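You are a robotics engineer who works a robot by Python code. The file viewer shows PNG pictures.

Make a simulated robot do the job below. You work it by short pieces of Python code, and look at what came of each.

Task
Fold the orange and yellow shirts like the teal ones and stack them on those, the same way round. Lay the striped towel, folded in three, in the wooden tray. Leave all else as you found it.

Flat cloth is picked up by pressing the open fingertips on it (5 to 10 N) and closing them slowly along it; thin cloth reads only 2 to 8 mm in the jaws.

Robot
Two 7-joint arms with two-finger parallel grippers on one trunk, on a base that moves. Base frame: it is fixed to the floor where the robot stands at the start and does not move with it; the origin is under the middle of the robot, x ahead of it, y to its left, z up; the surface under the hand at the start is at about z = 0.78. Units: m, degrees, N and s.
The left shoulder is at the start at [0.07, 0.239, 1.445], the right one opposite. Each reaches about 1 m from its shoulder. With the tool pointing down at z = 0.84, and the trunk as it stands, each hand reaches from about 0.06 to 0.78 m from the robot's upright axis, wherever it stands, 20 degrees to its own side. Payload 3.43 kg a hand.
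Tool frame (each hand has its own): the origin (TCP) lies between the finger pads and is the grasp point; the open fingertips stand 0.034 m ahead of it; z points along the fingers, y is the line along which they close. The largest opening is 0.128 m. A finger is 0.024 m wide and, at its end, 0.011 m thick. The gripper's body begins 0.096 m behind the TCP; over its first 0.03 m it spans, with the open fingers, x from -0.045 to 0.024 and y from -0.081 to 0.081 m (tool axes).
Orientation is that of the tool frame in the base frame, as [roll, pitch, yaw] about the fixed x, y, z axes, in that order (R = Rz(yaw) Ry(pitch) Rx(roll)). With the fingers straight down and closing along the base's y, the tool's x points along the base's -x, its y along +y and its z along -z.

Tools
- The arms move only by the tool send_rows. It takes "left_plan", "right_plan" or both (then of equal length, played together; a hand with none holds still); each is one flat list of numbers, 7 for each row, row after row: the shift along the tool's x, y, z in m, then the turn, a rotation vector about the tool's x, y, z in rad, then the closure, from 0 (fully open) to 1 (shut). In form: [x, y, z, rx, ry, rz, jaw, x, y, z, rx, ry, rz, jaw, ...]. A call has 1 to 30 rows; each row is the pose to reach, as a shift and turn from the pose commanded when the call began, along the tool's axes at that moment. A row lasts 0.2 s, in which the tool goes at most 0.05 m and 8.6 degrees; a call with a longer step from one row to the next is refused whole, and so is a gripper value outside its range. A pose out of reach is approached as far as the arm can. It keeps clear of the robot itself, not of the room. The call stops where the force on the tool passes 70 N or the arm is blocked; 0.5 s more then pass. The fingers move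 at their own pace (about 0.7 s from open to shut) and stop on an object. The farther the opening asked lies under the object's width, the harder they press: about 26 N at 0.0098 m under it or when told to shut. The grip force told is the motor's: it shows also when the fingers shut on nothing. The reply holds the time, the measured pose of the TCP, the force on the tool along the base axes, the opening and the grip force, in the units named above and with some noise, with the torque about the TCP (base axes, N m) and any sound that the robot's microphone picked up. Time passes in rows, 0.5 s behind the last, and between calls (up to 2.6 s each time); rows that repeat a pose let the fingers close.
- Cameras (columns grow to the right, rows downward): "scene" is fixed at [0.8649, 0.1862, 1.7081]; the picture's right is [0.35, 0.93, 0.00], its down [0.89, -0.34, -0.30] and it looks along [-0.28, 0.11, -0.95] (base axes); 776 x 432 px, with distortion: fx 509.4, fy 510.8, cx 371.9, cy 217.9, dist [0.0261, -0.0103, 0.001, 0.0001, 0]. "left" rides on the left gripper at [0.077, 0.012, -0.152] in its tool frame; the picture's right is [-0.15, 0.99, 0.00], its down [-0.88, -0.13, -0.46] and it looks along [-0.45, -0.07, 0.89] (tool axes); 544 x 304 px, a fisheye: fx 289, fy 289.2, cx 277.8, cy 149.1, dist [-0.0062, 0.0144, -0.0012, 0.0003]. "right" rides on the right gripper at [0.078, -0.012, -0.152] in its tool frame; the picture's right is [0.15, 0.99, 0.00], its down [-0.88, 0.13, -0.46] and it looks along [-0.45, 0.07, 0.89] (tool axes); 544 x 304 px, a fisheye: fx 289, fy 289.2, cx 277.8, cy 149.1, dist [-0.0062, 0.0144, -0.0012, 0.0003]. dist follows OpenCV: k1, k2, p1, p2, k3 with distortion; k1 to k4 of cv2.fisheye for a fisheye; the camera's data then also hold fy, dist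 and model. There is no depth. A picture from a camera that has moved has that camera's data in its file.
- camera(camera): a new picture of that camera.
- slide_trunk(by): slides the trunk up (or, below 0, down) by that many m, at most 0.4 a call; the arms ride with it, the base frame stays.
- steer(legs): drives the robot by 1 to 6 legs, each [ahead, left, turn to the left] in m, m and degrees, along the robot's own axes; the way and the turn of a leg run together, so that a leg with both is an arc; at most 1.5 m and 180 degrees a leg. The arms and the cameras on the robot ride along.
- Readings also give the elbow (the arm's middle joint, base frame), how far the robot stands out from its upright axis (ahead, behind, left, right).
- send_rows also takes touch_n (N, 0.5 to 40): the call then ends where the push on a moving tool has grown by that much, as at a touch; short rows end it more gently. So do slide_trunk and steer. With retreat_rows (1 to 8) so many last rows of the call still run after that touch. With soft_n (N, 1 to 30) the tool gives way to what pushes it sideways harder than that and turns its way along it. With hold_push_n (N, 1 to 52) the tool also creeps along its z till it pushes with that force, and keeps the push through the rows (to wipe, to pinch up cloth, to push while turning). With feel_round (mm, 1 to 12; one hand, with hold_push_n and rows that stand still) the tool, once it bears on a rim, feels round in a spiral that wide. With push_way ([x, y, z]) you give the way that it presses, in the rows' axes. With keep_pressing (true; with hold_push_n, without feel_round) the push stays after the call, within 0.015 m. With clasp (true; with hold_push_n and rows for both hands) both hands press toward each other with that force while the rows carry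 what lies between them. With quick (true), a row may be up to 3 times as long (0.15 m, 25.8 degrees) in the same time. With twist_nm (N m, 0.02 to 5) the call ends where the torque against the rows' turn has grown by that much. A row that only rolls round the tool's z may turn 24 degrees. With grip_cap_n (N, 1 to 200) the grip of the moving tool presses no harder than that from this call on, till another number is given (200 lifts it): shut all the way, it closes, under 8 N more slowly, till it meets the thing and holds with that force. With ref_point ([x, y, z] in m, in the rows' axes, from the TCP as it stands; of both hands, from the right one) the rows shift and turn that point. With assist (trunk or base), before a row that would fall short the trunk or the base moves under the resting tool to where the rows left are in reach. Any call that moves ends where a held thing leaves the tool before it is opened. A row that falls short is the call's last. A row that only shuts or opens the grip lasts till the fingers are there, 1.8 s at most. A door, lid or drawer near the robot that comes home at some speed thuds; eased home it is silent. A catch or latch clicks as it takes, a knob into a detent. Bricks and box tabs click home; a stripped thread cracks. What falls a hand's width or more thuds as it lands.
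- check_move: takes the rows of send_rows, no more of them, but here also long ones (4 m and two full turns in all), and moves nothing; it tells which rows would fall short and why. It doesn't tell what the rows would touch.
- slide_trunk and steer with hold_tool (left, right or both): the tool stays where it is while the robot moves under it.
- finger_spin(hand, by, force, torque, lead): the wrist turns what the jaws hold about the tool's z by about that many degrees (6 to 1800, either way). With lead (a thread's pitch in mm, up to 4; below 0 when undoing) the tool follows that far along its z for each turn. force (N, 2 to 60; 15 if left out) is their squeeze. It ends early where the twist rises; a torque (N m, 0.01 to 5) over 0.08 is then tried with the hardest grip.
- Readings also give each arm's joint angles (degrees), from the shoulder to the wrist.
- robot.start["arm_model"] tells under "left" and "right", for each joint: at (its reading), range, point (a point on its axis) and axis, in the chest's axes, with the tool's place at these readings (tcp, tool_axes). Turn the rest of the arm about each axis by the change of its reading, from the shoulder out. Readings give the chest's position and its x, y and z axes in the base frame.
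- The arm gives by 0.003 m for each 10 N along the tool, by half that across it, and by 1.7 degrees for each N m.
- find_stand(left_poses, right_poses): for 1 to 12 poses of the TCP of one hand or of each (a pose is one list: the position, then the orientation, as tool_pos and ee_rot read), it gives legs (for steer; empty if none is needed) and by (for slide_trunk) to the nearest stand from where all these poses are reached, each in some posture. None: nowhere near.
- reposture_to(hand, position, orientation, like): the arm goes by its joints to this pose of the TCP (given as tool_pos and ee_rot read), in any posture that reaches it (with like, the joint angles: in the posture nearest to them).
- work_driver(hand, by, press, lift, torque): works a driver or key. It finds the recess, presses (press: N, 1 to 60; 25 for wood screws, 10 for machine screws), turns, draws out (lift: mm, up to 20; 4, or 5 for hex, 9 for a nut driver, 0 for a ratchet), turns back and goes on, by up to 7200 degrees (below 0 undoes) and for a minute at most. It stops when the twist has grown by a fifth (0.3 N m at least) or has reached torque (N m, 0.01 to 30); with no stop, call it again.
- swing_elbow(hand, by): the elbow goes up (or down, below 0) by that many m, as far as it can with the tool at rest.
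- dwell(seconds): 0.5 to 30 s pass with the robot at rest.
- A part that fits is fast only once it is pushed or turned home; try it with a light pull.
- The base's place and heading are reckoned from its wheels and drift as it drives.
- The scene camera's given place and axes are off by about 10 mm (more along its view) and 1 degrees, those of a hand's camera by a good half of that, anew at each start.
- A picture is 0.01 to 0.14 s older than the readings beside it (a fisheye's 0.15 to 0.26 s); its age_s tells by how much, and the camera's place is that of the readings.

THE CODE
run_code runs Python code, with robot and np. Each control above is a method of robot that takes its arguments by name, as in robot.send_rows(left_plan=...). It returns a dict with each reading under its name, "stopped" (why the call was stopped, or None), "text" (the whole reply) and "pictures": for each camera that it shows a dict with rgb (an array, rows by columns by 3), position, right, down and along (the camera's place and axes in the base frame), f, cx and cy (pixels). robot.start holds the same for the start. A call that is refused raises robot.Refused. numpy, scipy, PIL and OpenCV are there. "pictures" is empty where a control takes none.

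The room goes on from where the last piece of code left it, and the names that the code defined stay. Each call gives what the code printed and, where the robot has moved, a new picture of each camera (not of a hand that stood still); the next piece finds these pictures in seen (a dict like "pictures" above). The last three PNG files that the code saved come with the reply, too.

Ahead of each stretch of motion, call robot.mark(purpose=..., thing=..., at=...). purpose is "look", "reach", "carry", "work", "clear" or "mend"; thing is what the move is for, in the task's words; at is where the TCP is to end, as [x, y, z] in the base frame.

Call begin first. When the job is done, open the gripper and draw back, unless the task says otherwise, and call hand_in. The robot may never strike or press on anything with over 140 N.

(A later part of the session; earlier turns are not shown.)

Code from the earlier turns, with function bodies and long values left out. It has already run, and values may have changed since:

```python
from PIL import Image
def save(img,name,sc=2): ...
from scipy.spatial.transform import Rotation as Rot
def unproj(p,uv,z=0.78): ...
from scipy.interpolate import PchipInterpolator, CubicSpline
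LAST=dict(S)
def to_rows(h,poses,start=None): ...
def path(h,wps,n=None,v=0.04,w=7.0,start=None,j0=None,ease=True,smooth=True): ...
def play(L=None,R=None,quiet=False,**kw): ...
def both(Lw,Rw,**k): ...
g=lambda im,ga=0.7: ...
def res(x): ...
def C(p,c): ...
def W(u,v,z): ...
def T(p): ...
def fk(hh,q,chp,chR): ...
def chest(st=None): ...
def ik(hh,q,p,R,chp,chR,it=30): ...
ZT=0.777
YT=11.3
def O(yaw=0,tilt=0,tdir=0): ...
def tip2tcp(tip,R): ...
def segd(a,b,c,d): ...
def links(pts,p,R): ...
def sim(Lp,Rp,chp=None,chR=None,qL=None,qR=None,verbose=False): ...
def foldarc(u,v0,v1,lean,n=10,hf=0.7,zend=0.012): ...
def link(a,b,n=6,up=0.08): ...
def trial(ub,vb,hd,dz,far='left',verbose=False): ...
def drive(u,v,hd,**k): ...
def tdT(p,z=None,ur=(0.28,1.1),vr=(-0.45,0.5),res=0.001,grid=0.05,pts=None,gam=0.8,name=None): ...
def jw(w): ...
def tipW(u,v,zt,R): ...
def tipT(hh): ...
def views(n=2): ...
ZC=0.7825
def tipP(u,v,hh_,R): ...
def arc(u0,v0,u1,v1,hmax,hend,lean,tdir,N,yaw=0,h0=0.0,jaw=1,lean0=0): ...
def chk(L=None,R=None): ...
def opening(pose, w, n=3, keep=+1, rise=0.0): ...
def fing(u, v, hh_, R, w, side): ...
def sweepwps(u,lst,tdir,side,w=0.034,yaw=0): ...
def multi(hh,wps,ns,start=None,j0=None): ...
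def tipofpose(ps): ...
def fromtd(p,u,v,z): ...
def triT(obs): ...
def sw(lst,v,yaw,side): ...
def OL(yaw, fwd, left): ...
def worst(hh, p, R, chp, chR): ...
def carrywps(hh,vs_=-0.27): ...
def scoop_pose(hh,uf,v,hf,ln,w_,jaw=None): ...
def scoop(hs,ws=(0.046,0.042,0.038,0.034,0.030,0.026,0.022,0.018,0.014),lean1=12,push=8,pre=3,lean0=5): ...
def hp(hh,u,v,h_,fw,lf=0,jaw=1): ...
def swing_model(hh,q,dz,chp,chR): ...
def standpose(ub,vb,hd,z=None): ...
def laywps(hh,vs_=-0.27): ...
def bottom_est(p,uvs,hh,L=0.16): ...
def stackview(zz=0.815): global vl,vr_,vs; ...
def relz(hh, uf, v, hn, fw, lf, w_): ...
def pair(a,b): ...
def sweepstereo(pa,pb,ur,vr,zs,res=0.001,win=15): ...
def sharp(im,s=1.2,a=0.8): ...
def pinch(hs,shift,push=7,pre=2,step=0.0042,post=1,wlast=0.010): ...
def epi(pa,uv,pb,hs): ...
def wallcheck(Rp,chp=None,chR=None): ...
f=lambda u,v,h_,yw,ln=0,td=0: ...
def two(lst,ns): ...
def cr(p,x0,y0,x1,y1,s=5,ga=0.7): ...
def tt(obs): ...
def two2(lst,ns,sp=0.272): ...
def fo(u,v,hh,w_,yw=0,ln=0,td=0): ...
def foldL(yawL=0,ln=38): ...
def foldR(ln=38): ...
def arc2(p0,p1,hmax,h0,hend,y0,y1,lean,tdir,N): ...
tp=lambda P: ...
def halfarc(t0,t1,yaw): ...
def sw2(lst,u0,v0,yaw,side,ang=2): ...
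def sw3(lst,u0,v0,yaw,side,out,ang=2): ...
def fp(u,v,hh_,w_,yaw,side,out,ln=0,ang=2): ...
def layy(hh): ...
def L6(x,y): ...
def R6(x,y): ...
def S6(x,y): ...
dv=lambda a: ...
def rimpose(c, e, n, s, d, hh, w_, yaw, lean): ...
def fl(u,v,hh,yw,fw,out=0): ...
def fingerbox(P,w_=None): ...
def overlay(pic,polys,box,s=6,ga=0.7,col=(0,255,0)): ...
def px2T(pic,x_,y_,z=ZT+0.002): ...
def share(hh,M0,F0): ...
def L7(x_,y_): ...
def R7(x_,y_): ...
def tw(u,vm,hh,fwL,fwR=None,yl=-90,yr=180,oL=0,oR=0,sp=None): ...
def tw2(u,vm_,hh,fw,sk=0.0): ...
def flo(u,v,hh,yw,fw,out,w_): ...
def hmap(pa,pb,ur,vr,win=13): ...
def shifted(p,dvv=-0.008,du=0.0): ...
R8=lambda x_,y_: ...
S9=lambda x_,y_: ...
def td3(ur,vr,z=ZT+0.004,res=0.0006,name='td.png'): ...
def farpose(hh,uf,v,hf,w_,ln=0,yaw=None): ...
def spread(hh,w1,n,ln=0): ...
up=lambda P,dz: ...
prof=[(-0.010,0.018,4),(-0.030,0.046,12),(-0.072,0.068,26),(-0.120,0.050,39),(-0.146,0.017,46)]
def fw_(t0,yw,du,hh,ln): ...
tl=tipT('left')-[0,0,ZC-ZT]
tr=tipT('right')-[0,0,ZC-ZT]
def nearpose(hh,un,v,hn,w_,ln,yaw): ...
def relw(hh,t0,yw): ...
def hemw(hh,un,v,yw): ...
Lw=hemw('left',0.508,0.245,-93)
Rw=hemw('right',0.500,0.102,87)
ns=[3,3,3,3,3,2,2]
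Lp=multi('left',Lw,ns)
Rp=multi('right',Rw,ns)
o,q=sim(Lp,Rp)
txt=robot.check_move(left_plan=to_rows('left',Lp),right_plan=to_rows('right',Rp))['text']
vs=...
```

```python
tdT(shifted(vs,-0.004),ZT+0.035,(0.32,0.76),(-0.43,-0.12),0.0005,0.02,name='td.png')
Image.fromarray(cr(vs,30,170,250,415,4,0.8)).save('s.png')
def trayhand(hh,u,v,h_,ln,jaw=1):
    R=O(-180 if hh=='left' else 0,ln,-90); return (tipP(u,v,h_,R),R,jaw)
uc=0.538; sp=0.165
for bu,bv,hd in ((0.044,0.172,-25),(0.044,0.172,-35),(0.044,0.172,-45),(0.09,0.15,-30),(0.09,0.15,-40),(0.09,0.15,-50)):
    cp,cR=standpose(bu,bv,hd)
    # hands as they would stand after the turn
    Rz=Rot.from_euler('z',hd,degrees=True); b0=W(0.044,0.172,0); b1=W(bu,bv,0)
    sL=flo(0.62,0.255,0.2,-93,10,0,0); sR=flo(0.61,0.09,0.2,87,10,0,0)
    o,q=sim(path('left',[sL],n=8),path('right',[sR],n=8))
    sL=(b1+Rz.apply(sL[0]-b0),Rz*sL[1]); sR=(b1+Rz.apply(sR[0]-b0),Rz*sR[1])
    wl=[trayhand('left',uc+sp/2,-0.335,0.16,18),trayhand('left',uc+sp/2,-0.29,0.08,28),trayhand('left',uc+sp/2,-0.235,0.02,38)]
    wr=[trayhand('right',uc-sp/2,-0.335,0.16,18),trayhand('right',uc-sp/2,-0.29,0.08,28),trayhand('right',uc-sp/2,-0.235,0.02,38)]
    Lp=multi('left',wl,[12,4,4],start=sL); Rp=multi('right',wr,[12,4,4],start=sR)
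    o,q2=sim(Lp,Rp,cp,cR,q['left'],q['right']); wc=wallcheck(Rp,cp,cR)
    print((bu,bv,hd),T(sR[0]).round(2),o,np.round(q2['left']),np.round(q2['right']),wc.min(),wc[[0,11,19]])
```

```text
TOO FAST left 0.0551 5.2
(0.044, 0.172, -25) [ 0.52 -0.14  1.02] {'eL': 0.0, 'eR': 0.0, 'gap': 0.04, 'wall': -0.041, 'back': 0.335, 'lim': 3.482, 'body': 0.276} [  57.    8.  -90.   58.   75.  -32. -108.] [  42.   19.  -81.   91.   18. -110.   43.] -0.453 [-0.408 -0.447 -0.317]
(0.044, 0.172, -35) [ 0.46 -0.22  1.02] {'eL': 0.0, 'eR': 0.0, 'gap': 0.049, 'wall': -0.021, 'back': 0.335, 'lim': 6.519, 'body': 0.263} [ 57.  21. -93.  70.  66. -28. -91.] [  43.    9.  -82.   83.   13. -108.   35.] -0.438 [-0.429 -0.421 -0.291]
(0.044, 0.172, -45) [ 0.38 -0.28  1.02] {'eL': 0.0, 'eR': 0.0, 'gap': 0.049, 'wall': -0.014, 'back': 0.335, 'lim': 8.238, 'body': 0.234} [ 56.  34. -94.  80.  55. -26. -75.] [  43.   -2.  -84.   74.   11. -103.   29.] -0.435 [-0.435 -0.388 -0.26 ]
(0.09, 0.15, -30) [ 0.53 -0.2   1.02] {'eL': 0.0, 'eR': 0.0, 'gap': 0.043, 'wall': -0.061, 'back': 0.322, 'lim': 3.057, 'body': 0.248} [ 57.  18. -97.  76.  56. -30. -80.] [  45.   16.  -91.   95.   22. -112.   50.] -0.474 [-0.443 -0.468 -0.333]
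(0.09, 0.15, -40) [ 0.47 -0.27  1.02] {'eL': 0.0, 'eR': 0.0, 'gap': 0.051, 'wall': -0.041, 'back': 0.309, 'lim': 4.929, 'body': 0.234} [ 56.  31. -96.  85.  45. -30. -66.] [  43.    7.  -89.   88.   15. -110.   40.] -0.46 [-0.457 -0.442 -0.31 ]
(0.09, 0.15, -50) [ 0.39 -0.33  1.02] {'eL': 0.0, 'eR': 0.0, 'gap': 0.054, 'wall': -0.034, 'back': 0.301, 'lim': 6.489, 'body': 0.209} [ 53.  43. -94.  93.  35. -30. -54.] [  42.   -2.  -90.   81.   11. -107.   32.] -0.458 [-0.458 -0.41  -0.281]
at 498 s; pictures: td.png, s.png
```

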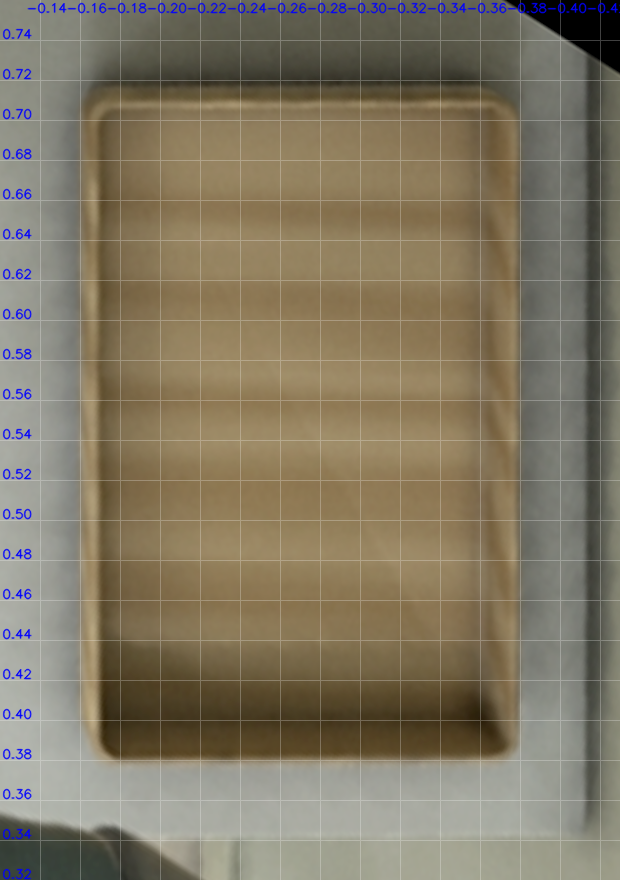

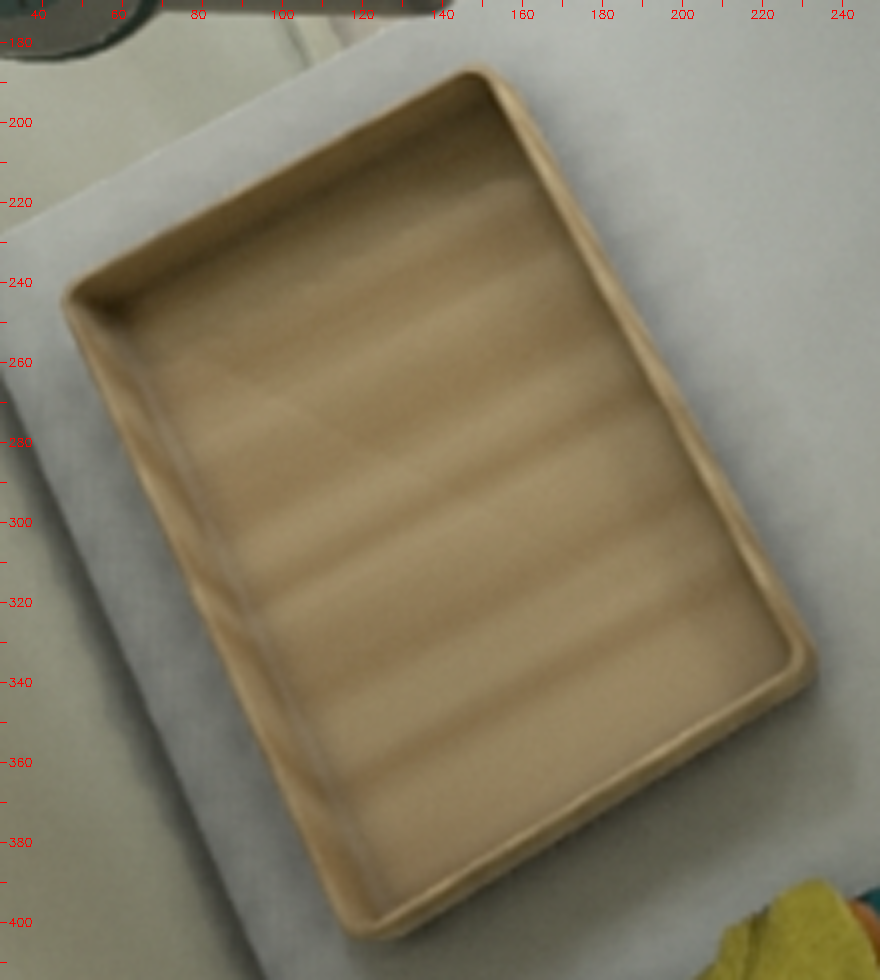

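```python
uc=0.545; sp=0.165
def frame_map(bu,bv,hd):
    b=LAST['robot x, y, heading']; b0=np.array([b[0],b[1],0]); b1=W(bu,bv,0); Rz=Rot.from_euler('z',(YT+hd)-b[2],degrees=True)
    fwd=lambda P:(b1+Rz.apply(P[0]-b0),Rz*P[1],P[2]); inv=lambda P:(b0+Rz.inv().apply(P[0]-b1),Rz.inv()*P[1],P[2])
    return fwd,inv
for bu,bv,hd in ((0.044,0.20,-50),(0.044,0.20,-60),(0.04,0.23,-50),(0.04,0.23,-57),(0.04,0.23,-65),(0.044,0.172,-60),(0.044,0.172,-68)):
    cp,cR=standpose(bu,bv,hd); fwd,inv=frame_map(bu,bv,hd)
    cL,cRr=trayhand('left',uc-0.04+sp/2,-0.24,0.20,20),trayhand('right',uc-0.04-sp/2,-0.24,0.20,20)
    L0=path('left',[inv(cL)],n=14); R0=path('right',[inv(cRr)],n=14)
    o0,q=sim(L0,R0); w0=wallcheck(R0).min()
    # worst elbow during the turn
    wt=[]
    for a in np.linspace(0,1,7):
        bu_,bv_=0.044+a*(bu-0.044),0.172+a*(bv-0.172); f2,_=frame_map(bu_,bv_,a*hd); c2,R2=standpose(bu_,bv_,a*hd)
        wt.append(wallcheck([f2(inv(cRr))],c2,R2)[0])
    prof=[(-0.335,0.15,26),(-0.29,0.075,32),(-0.235,0.02,38)]
    Lp=multi('left',[trayhand('left',uc+sp/2,*p_) for p_ in prof],[6,4,4],start=cL[:2]); Rp=multi('right',[trayhand('right',uc-sp/2,*p_) for p_ in prof],[6,4,4],start=cRr[:2])
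    o,q2=sim(Lp,Rp,cp,cR,q['left'],q['right']); wc=wallcheck(Rp,cp,cR)
    print((bu,bv,hd),'carry',tp(inv(cL)).round(2),tp(inv(cRr)).round(2),o0['lim'],o0['gap'],o0['eL'],o0['eR'],w0,min(wt)); print('     ',o,np.round(q2['left']),np.round(q2['right']),wc.min())
```

```text
(0.044, 0.2, -50) carry [0.73 0.31 0.2 ] [0.62 0.18 0.2 ] 3.358 0.044 0.0 0.0 -0.221 -0.342
      {'eL': 0.0, 'eR': 0.0, 'gap': 0.065, 'wall': 0.063, 'back': 0.327, 'lim': 4.016, 'body': 0.221} [ 58.  37. -96.  79.  54. -24. -71.] [ 43.  -6. -81.  67.   7. -98.  22.] -0.345
(0.044, 0.2, -60) carry [0.7  0.42 0.2 ] [0.61 0.28 0.2 ] 4.276 0.045 0.0 0.0 -0.218 -0.306
      {'eL': 0.0, 'eR': 0.0, 'gap': 0.065, 'wall': 0.076, 'back': 0.311, 'lim': 5.597, 'body': 0.183} [ 54.  50. -94.  87.  42. -22. -56.] [ 43. -17. -86.  56.   7. -92.  19.] -0.307
(0.04, 0.23, -50) carry [0.76 0.29 0.2 ] [0.65 0.16 0.2 ] 3.937 0.044 0.0 0.0 -0.221 -0.32
      {'eL': 0.0, 'eR': 0.0, 'gap': 0.065, 'wall': 0.076, 'back': 0.327, 'lim': 4.94, 'body': 0.231} [ 59.  33. -96.  73.  60. -24. -76.] [ 44.  -5. -80.  65.   7. -96.  20.] -0.322
(0.04, 0.23, -57) carry [0.74 0.38 0.2 ] [0.65 0.24 0.2 ] 4.782 0.045 0.0 0.0 -0.219 -0.295
      {'eL': 0.0, 'eR': 0.0, 'gap': 0.065, 'wall': 0.076, 'back': 0.327, 'lim': 6.407, 'body': 0.204} [ 57.  43. -95.  79.  51. -23. -65.] [ 45. -13. -83.  57.   7. -91.  18.] -0.294
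(0.04, 0.23, -65) carry [0.7  0.47 0.2 ] [0.63 0.32 0.2 ] 6.539 0.045 0.0 0.0 -0.216 -0.262
      {'eL': 0.0, 'eR': 0.005, 'gap': 0.065, 'wall': 0.076, 'back': 0.313, 'lim': 1.0, 'body': 0.178} [ 53.  53. -93.  86.  41. -21. -53.] [ 46. -22. -90.  47.  11. -85.  16.] -0.259
(0.044, 0.172, -60) carry [0.67 0.44 0.2 ] [0.59 0.29 0.2 ] 3.687 0.045 0.0 0.0 -0.217 -0.325
      {'eL': 0.0, 'eR': 0.0, 'gap': 0.065, 'wall': 0.076, 'back': 0.304, 'lim': 4.612, 'body': 0.173} [ 52.  53. -94.  90.  38. -22. -53.] [ 42. -18. -88.  58.   7. -94.  21.] -0.327
(0.044, 0.172, -68) carry [0.63 0.52 0.2 ] [0.57 0.37 0.2 ] 4.843 0.045 0.0 0.0 -0.215 -0.294
      {'eL': 0.0, 'eR': 0.048, 'gap': 0.065, 'wall': 0.076, 'back': 0.291, 'lim': 1.0, 'body': 0.142} [ 47.  63. -92.  95.  26. -21. -39.] [ 39. -22. -87.  53.   1. -90.  15.] -0.294
at 498 s; pictures: none, as the robot has not moved
```

```python
GL=nearpose('left',0.587,0.255,0.002,0.046,-2,-94); GR=nearpose('right',0.575,0.090,0.002,0.046,-2,86)
Lp,Rp=both([up(GL,0.028)],[up(GR,0.028)]); print(len(Lp),sim(Lp,Rp)[0])
robot.mark(purpose='reach',thing='striped towel',at=list(map(float,GR[0])))
r=play(Lp,Rp,quiet=True); print(r['stopped'])
vs,vl,vr_=views(5)
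td3((0.46,0.70),(0.01,0.33),z=ZT+0.01)
Image.fromarray(np.hstack([overlay(vl,fingerbox(GL),(130,10,350,170),4),overlay(vr_,fingerbox(GR),(190,10,410,170),4)])).save('l.png')
```

```text
3 {'eL': 0.0, 'eR': 0.0, 'gap': 0.052, 'wall': 0.166, 'back': 0.359, 'lim': 19.765, 'body': 0.301}
None
at 499 s; pictures: scene, right, left, td.png, l.png
```

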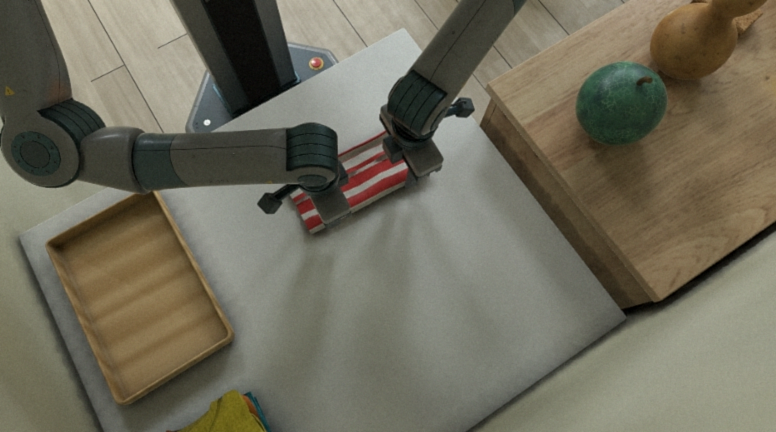

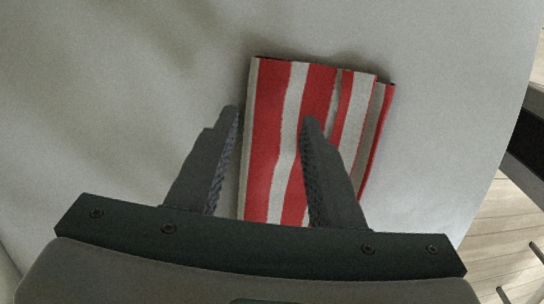

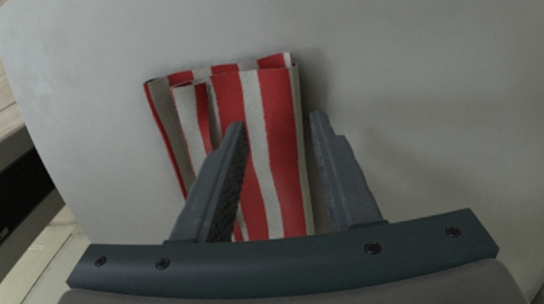

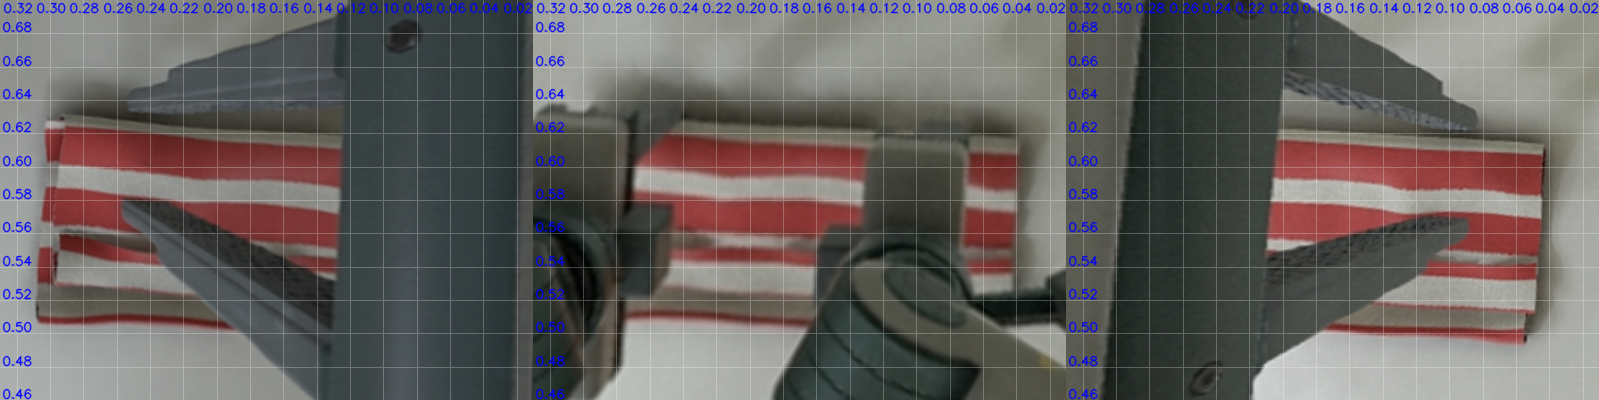

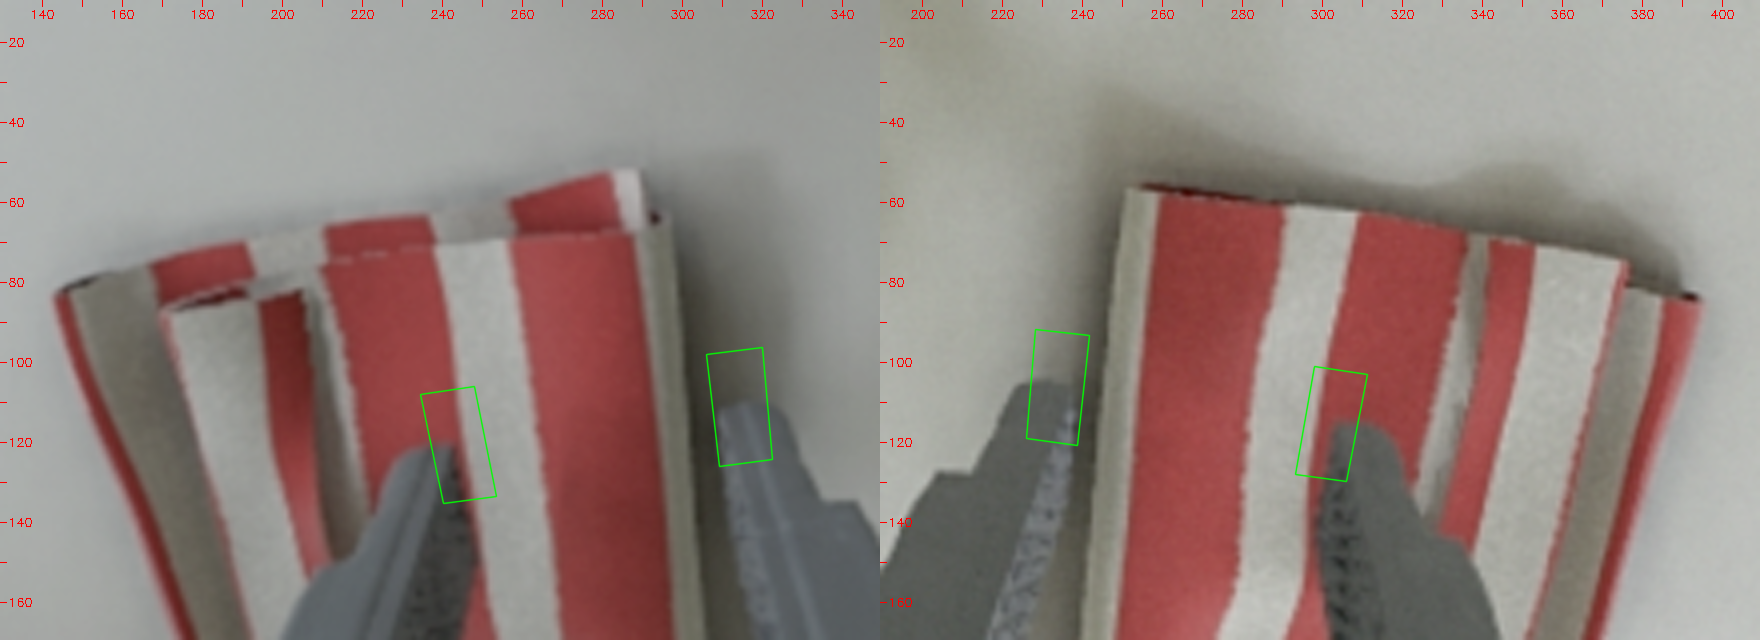

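```python
GL=nearpose('left',0.587,0.255,0.002,0.049,-2,-94); GR=nearpose('right',0.575,0.090,0.002,0.049,-2,86)
Lp=multi('left',[up(GL,0.012),GL],[2,2]); Rp=multi('right',[up(GR,0.012),GR],[2,2])
r=play(Lp,Rp,quiet=True); print(r['stopped'],r['left_ft_force'],r['right_ft_force'],r['left_gripper_width'],r['right_gripper_width'])
robot.mark(purpose='work',thing='striped towel',at=list(map(float,GR[0])))
r=pinch(['left','right'],{'left':[-0.022,0.0015,0],'right':[-0.022,0.0015,0]},push=6,step=0.004,pre=2,wlast=0.014)
vs,vl,vr_=views(4)
Image.fromarray(np.hstack([cr(vl,130,10,350,170,4),cr(vr_,190,10,410,170,4)])).save('l.png')
```

```text
None [0.5, 0.2, 0.6] [-0.6, -0.5, 0.7] 0.0485 0.0488
t=504.3 stop=None
 L p=[0.5304, 0.3644, 0.817] rot=[-178.2, 0.4, 96.9] F=[1.7, -2.3, 5.6] w=0.0040 g=25.9 q=[63.7, 21.7, -102.7, 87.3, 66.6, -68.1, -21.7] el=[0.364, 0.623, 1.195]
 R p=[0.5503, 0.2032, 0.8168] rot=[178.0, 0.1, -82.9] F=[1.0, 2.4, 6.0] w=0.0125 g=24.7 q=[41.6, 20.6, -68.9, 89.2, 47.3, -89.8, -25.5] el=[0.427, -0.109, 1.083]
left tip [5.904e-01 2.533e-01 5.000e-04]
right tip [5.783e-01 9.160e-02 3.000e-04]
at 504 s; pictures: scene, right, left, l.png
```

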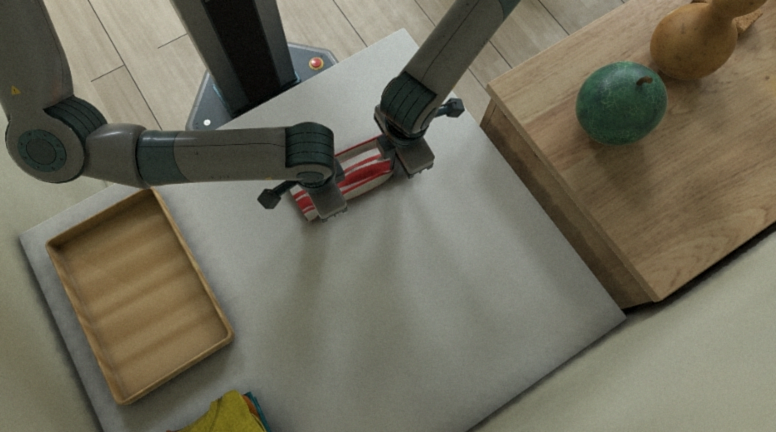

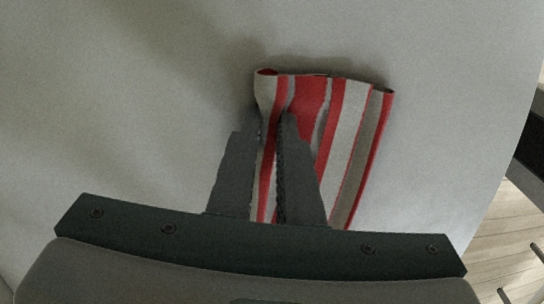

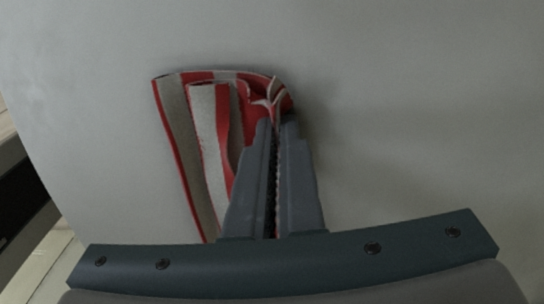

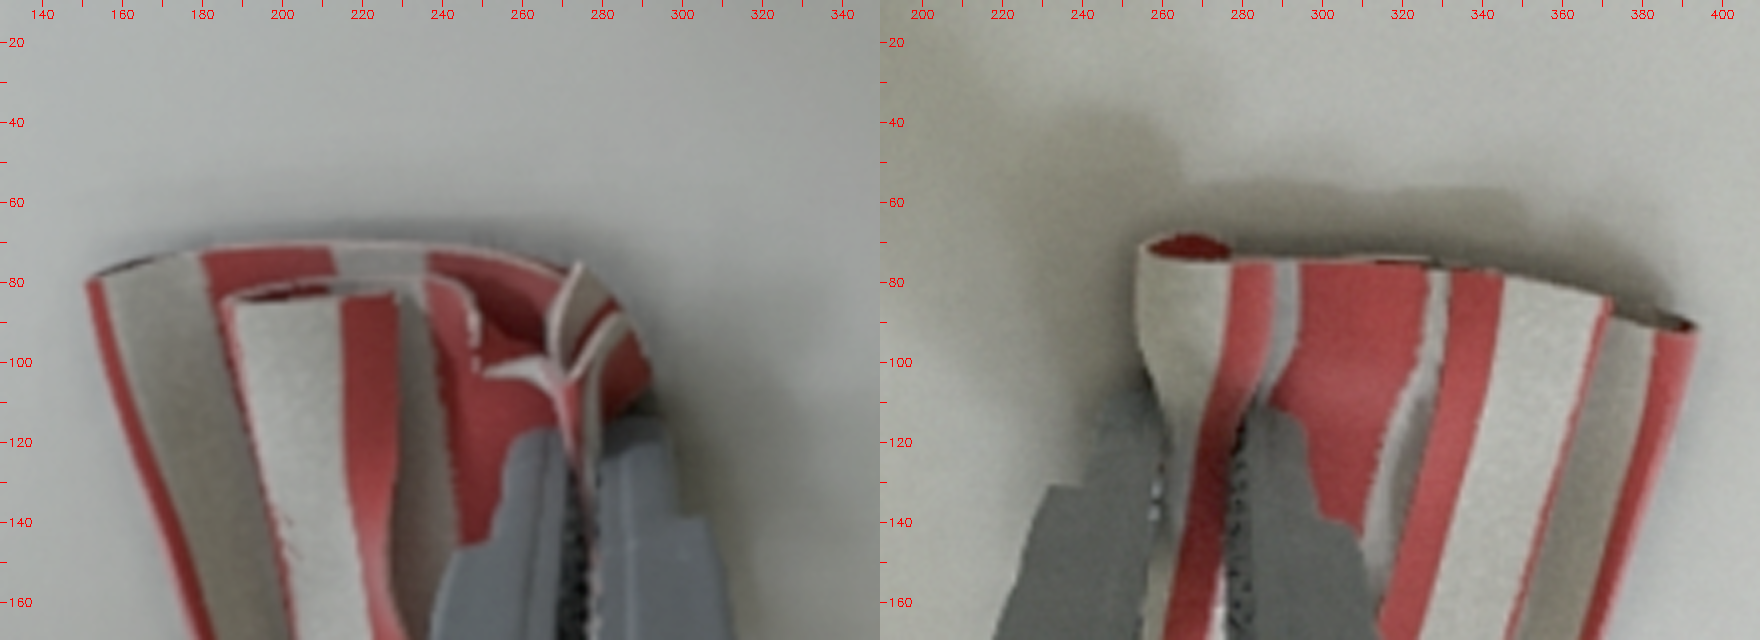

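```python
vs,vl,vr_=views(10)
Image.fromarray(cr(vl,215,55,320,150,10,0.6)).save('l.png')
Image.fromarray(cr(vr_,225,50,330,190,8,0.6)).save('r.png')
Image.fromarray(cr(vs,280,120,440,235,8,0.6)).save('s.png')
```

```text
at 504 s; pictures: l.png, r.png, s.png
```

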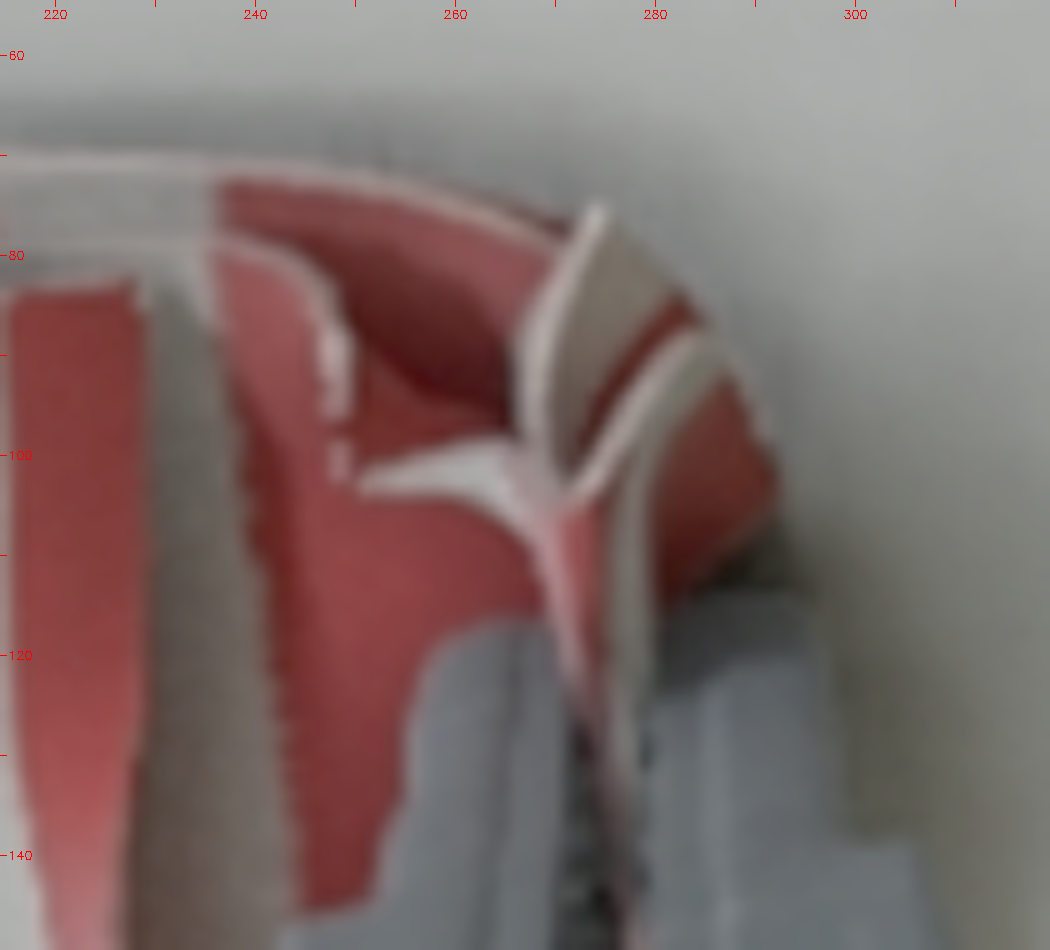

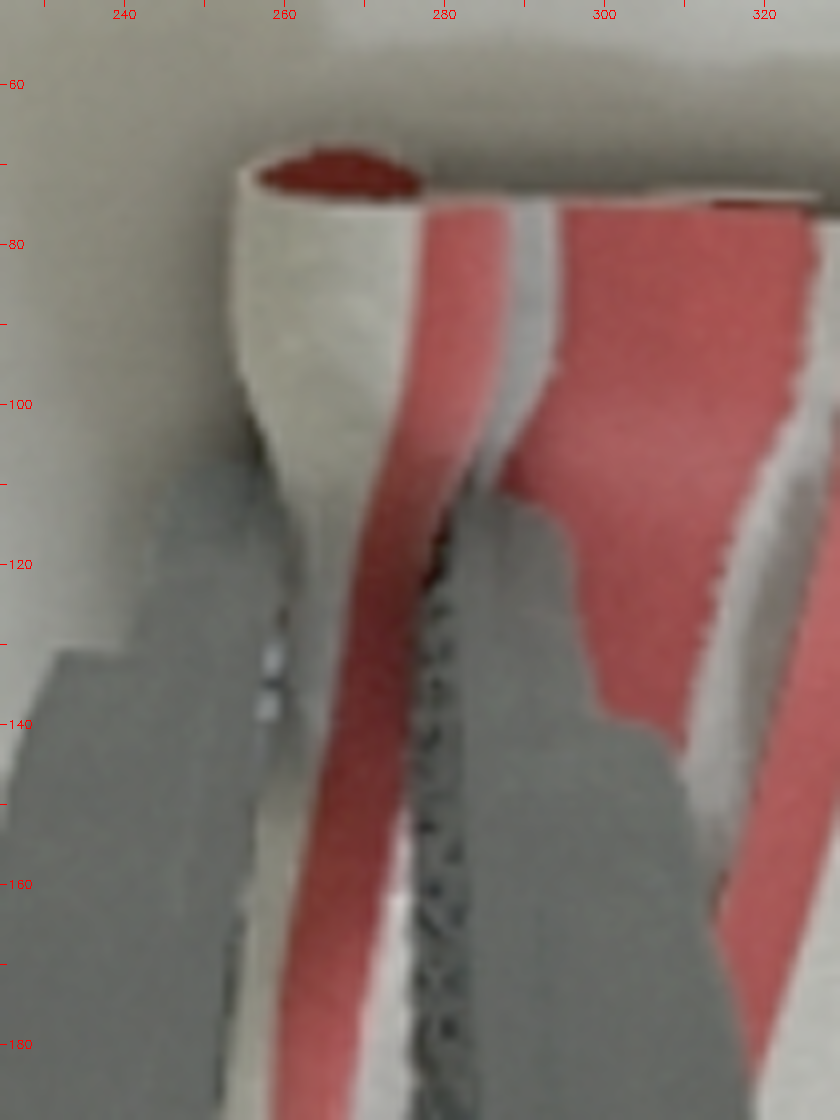

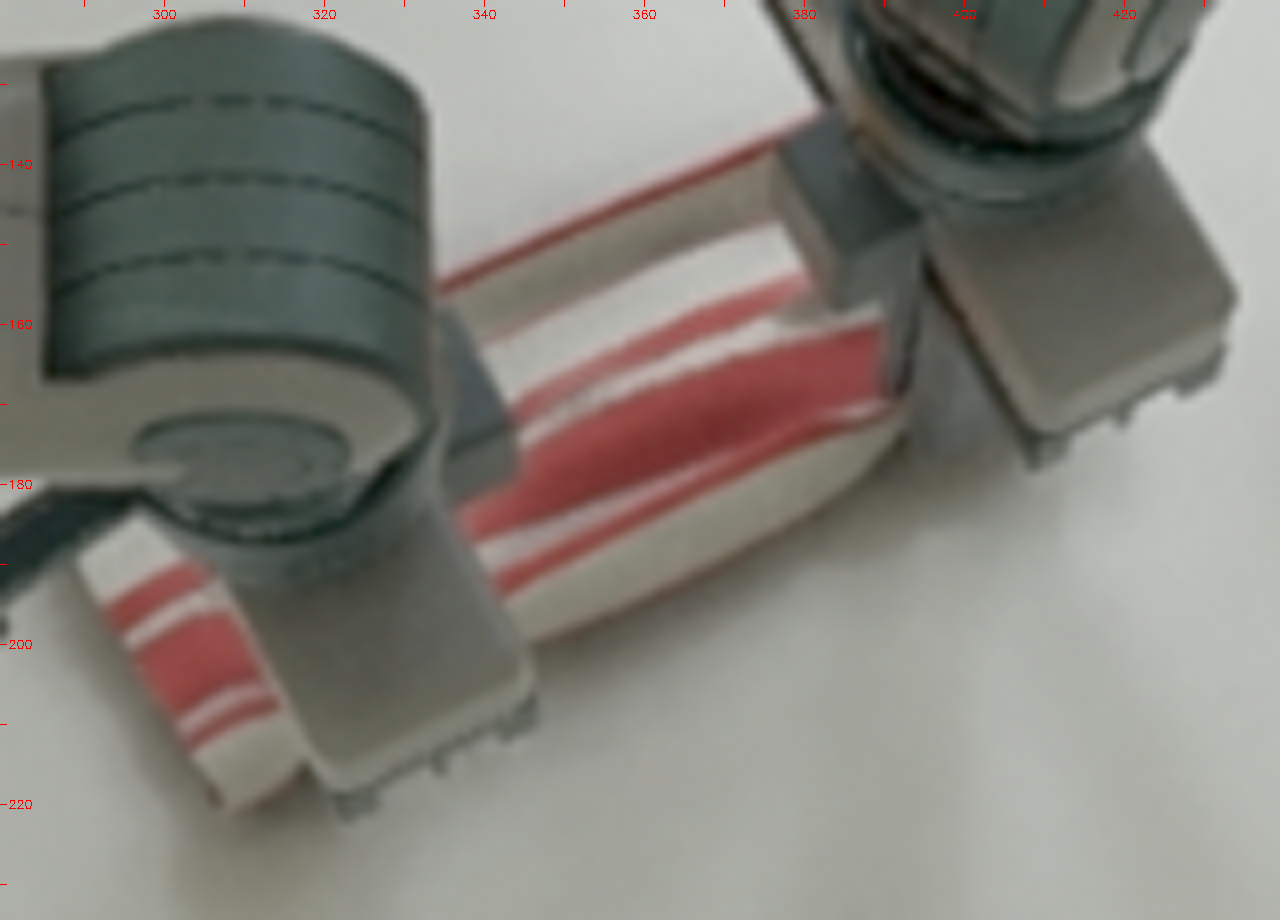

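```python
SPK=0.162
def pair(u,v,hh,hd,ln,jaw=1):
    d=dv(hd+90)*SPK/2; RL=O(hd-90,ln,hd); RR=O(hd+90,ln,hd)
    return (tipP(u+d[0],v+d[1],hh,RL),RL,jaw),(tipP(u-d[0],v-d[1],hh,RR),RR,jaw)
def pairpath(st,wps,ns):
    A=np.array([st]+list(wps),float); s_=np.r_[0,np.cumsum(ns)]; X=PchipInterpolator(s_,A)(np.arange(1,s_[-1]+1))
    P=[pair(*x_) for x_ in X]; Lp=[p_[0] for p_ in P]; Rp=[p_[1] for p_ in P]
    for Pl in (Lp,Rp):
        ms=max(np.linalg.norm(a[0]-b[0]) for a,b in zip(Pl,Pl[1:])); mr=max(np.degrees((a[1].inv()*b[1]).magnitude()) for a,b in zip(Pl,Pl[1:]))
        if ms>0.0495 or mr>8.5: print('TOO FAST',ms,mr)
    return Lp,Rp
BS=(0.04,0.22,-55)
fwd,inv=frame_map(*BS)
c0=pair(uc-0.04,-0.24,0.185,-90,25); m=(tp(inv(c0[0]))+tp(inv(c0[1])))/2; print(m)
mid=(tipT('left')+tipT('right'))/2
st=(mid[0],mid[1],0.0,-4.2,-2)
Lp,Rp=pairpath(st,[(mid[0]-0.001,mid[1],0.006,-4.2,-2),(mid[0]-0.022,mid[1],0.06,-4.2,3),(mid[0]-0.025,mid[1]+0.01,0.135,-8,12),(m[0],m[1],0.185,-35,25)],[3,4,4,8])
o,q=sim(Lp,Rp); print(o,np.round(q['left']),np.round(q['right']),wallcheck(Rp).min())
txt=robot.check_move(left_plan=to_rows('left',Lp),right_plan=to_rows('right',Rp))['text']; print(txt)
if 'every row is in reach' in txt:
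    robot.mark(purpose='carry',thing='striped towel',at=list(map(float,Rp[-1][0])))
    r=play(Lp,Rp); print(T(r['right_elbow']))
    vs,vl,vr_=views(5)
    save(g(vs['rgb'],0.7),'s.png',2)
    Image.fromarray(np.hstack([cr(vl,130,10,350,230,4),cr(vr_,190,10,410,230,4)])).save('l.png')
```

```text
[0.68702182 0.28994961 0.185     ]
{'eL': 0.0, 'eR': 0.0, 'gap': 0.062, 'wall': 0.154, 'back': 0.306, 'lim': 3.773, 'body': 0.262} [  81.   43. -104.   99.   67.  -49.  -60.] [  59.    0.  -79.   91.   36. -111.   23.] -0.233
every row is in reach
t=508.8 stop=None
 L p=[0.6355, 0.4985, 0.996] rot=[155.2, -0.4, 66.6] F=[-0.5, 0.2, 0.1] w=0.0036 g=26.0 q=[81.4, 42.7, -104.0, 100.1, 65.6, -49.9, -57.8] el=[0.305, 0.752, 1.324]
 R p=[0.571, 0.35, 0.9945] rot=[-154.9, -0.4, -113.7] F=[1.9, 0.4, 1.5] w=0.0122 g=23.2 q=[69.6, 1.6, -91.8, 91.8, 48.8, -103.1, 33.7] el=[0.516, 0.055, 1.232]
[ 0.5167742 -0.0471744  1.232    ]
at 509 s; pictures: scene, right, left, s.png, l.png
```

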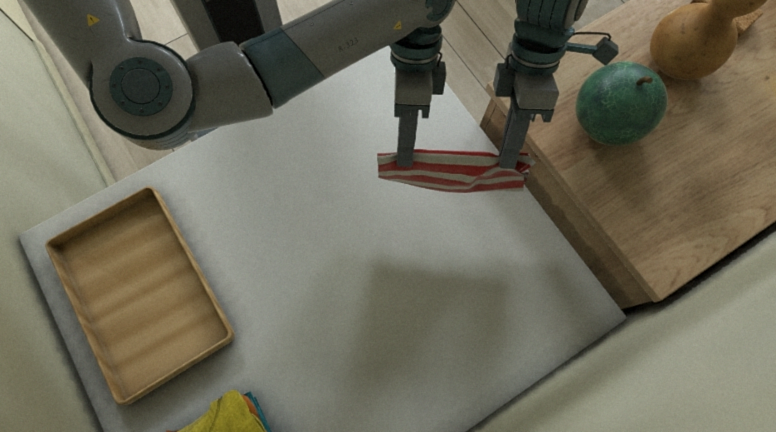

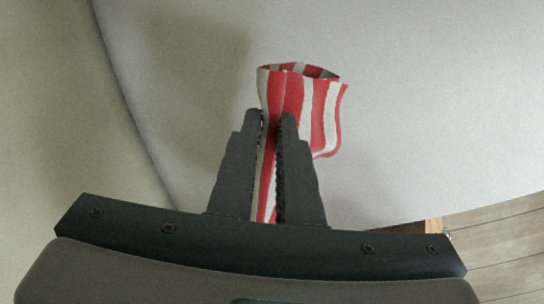

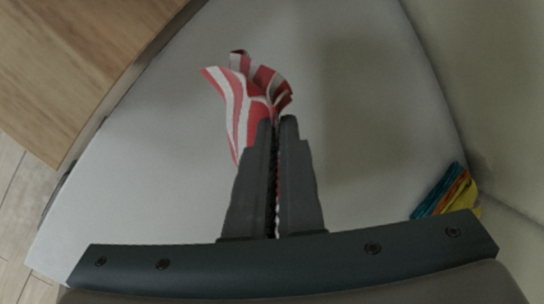

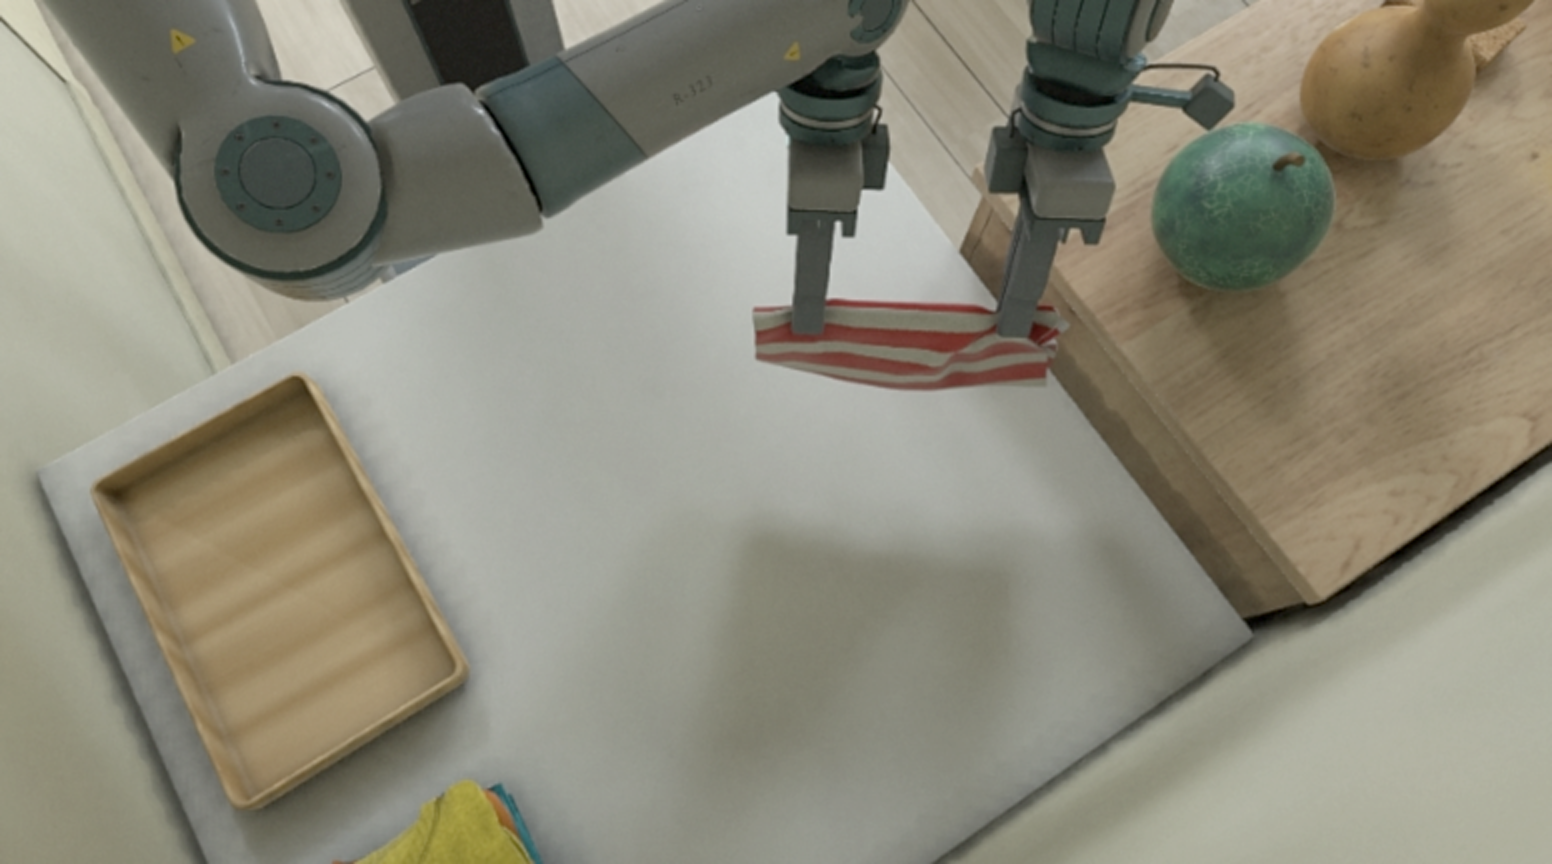

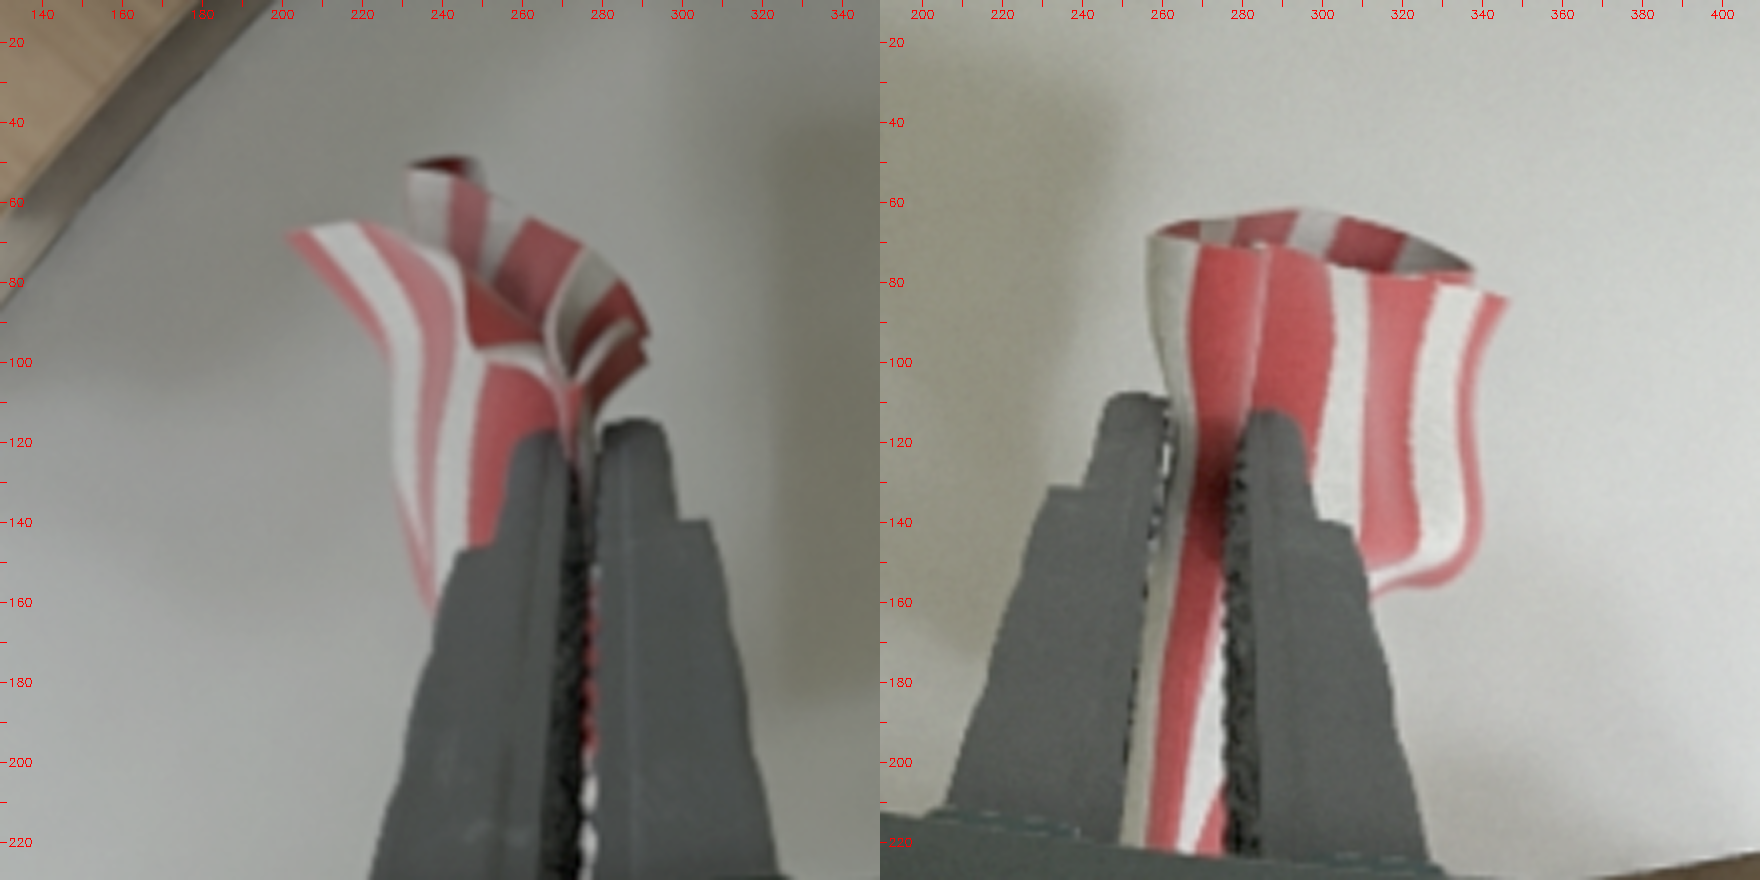

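```python
def rel(hh,pic,px,drops=(0.09,0.105,0.12)):
    t0=tipT(hh); out=[]
    for d_ in drops:
        P=T(unproj(pic,px,ZT+t0[2]-d_))[0]; dd=P[:2]-t0[:2]
        out.append((d_,round(float(dd@dv(-35)),3),round(float(dd@dv(55)),3)))
    return out
print('flap corner L (drop, ahead, left)',rel('left',vl,(201,68)))
print('first fold L',rel('left',vl,(232,51)))
print('flap corner R',rel('right',vr_,(346,84)))
print('flap edge R mid',rel('right',vr_,(338,150)))
print('first fold R',rel('right',vr_,(338,77)))
print(triT([(vs,(378,179)),(vr_,(338,77))]),triT([(vs,(522,191)),(vl,(240,49))]),tipT('left')-[0,0,ZC-ZT],tipT('right')-[0,0,ZC-ZT])
Image.fromarray(cr(vs,365,130,545,210,8,0.7)).save('s.png')
```

```text
flap corner L (drop, ahead, left) [(0.09, -0.031, 0.045), (0.105, -0.029, 0.043), (0.12, -0.027, 0.041)]
first fold L [(0.09, 0.001, 0.054), (0.105, 0.005, 0.052), (0.12, 0.008, 0.051)]
flap corner R [(0.09, -0.034, -0.024), (0.105, -0.032, -0.021), (0.12, -0.03, -0.019)]
flap edge R mid [(0.09, -0.042, 0.043), (0.105, -0.04, 0.05), (0.12, -0.038, 0.057)]
first fold R [(0.09, -0.025, -0.029), (0.105, -0.022, -0.026), (0.12, -0.02, -0.024)]
(array([0.6092, 0.2085, 0.0582]), [array([ 3.5, -1. ]), array([-0.4, -6.2])]) (array([0.7713, 0.3966, 0.0944]), [array([-0.4, -0.2]), array([ 0.3, -0.8])]) [0.73270733 0.35637108 0.18263632] [0.64020328 0.22288124 0.18121141]
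at 509 s; pictures: s.png
```

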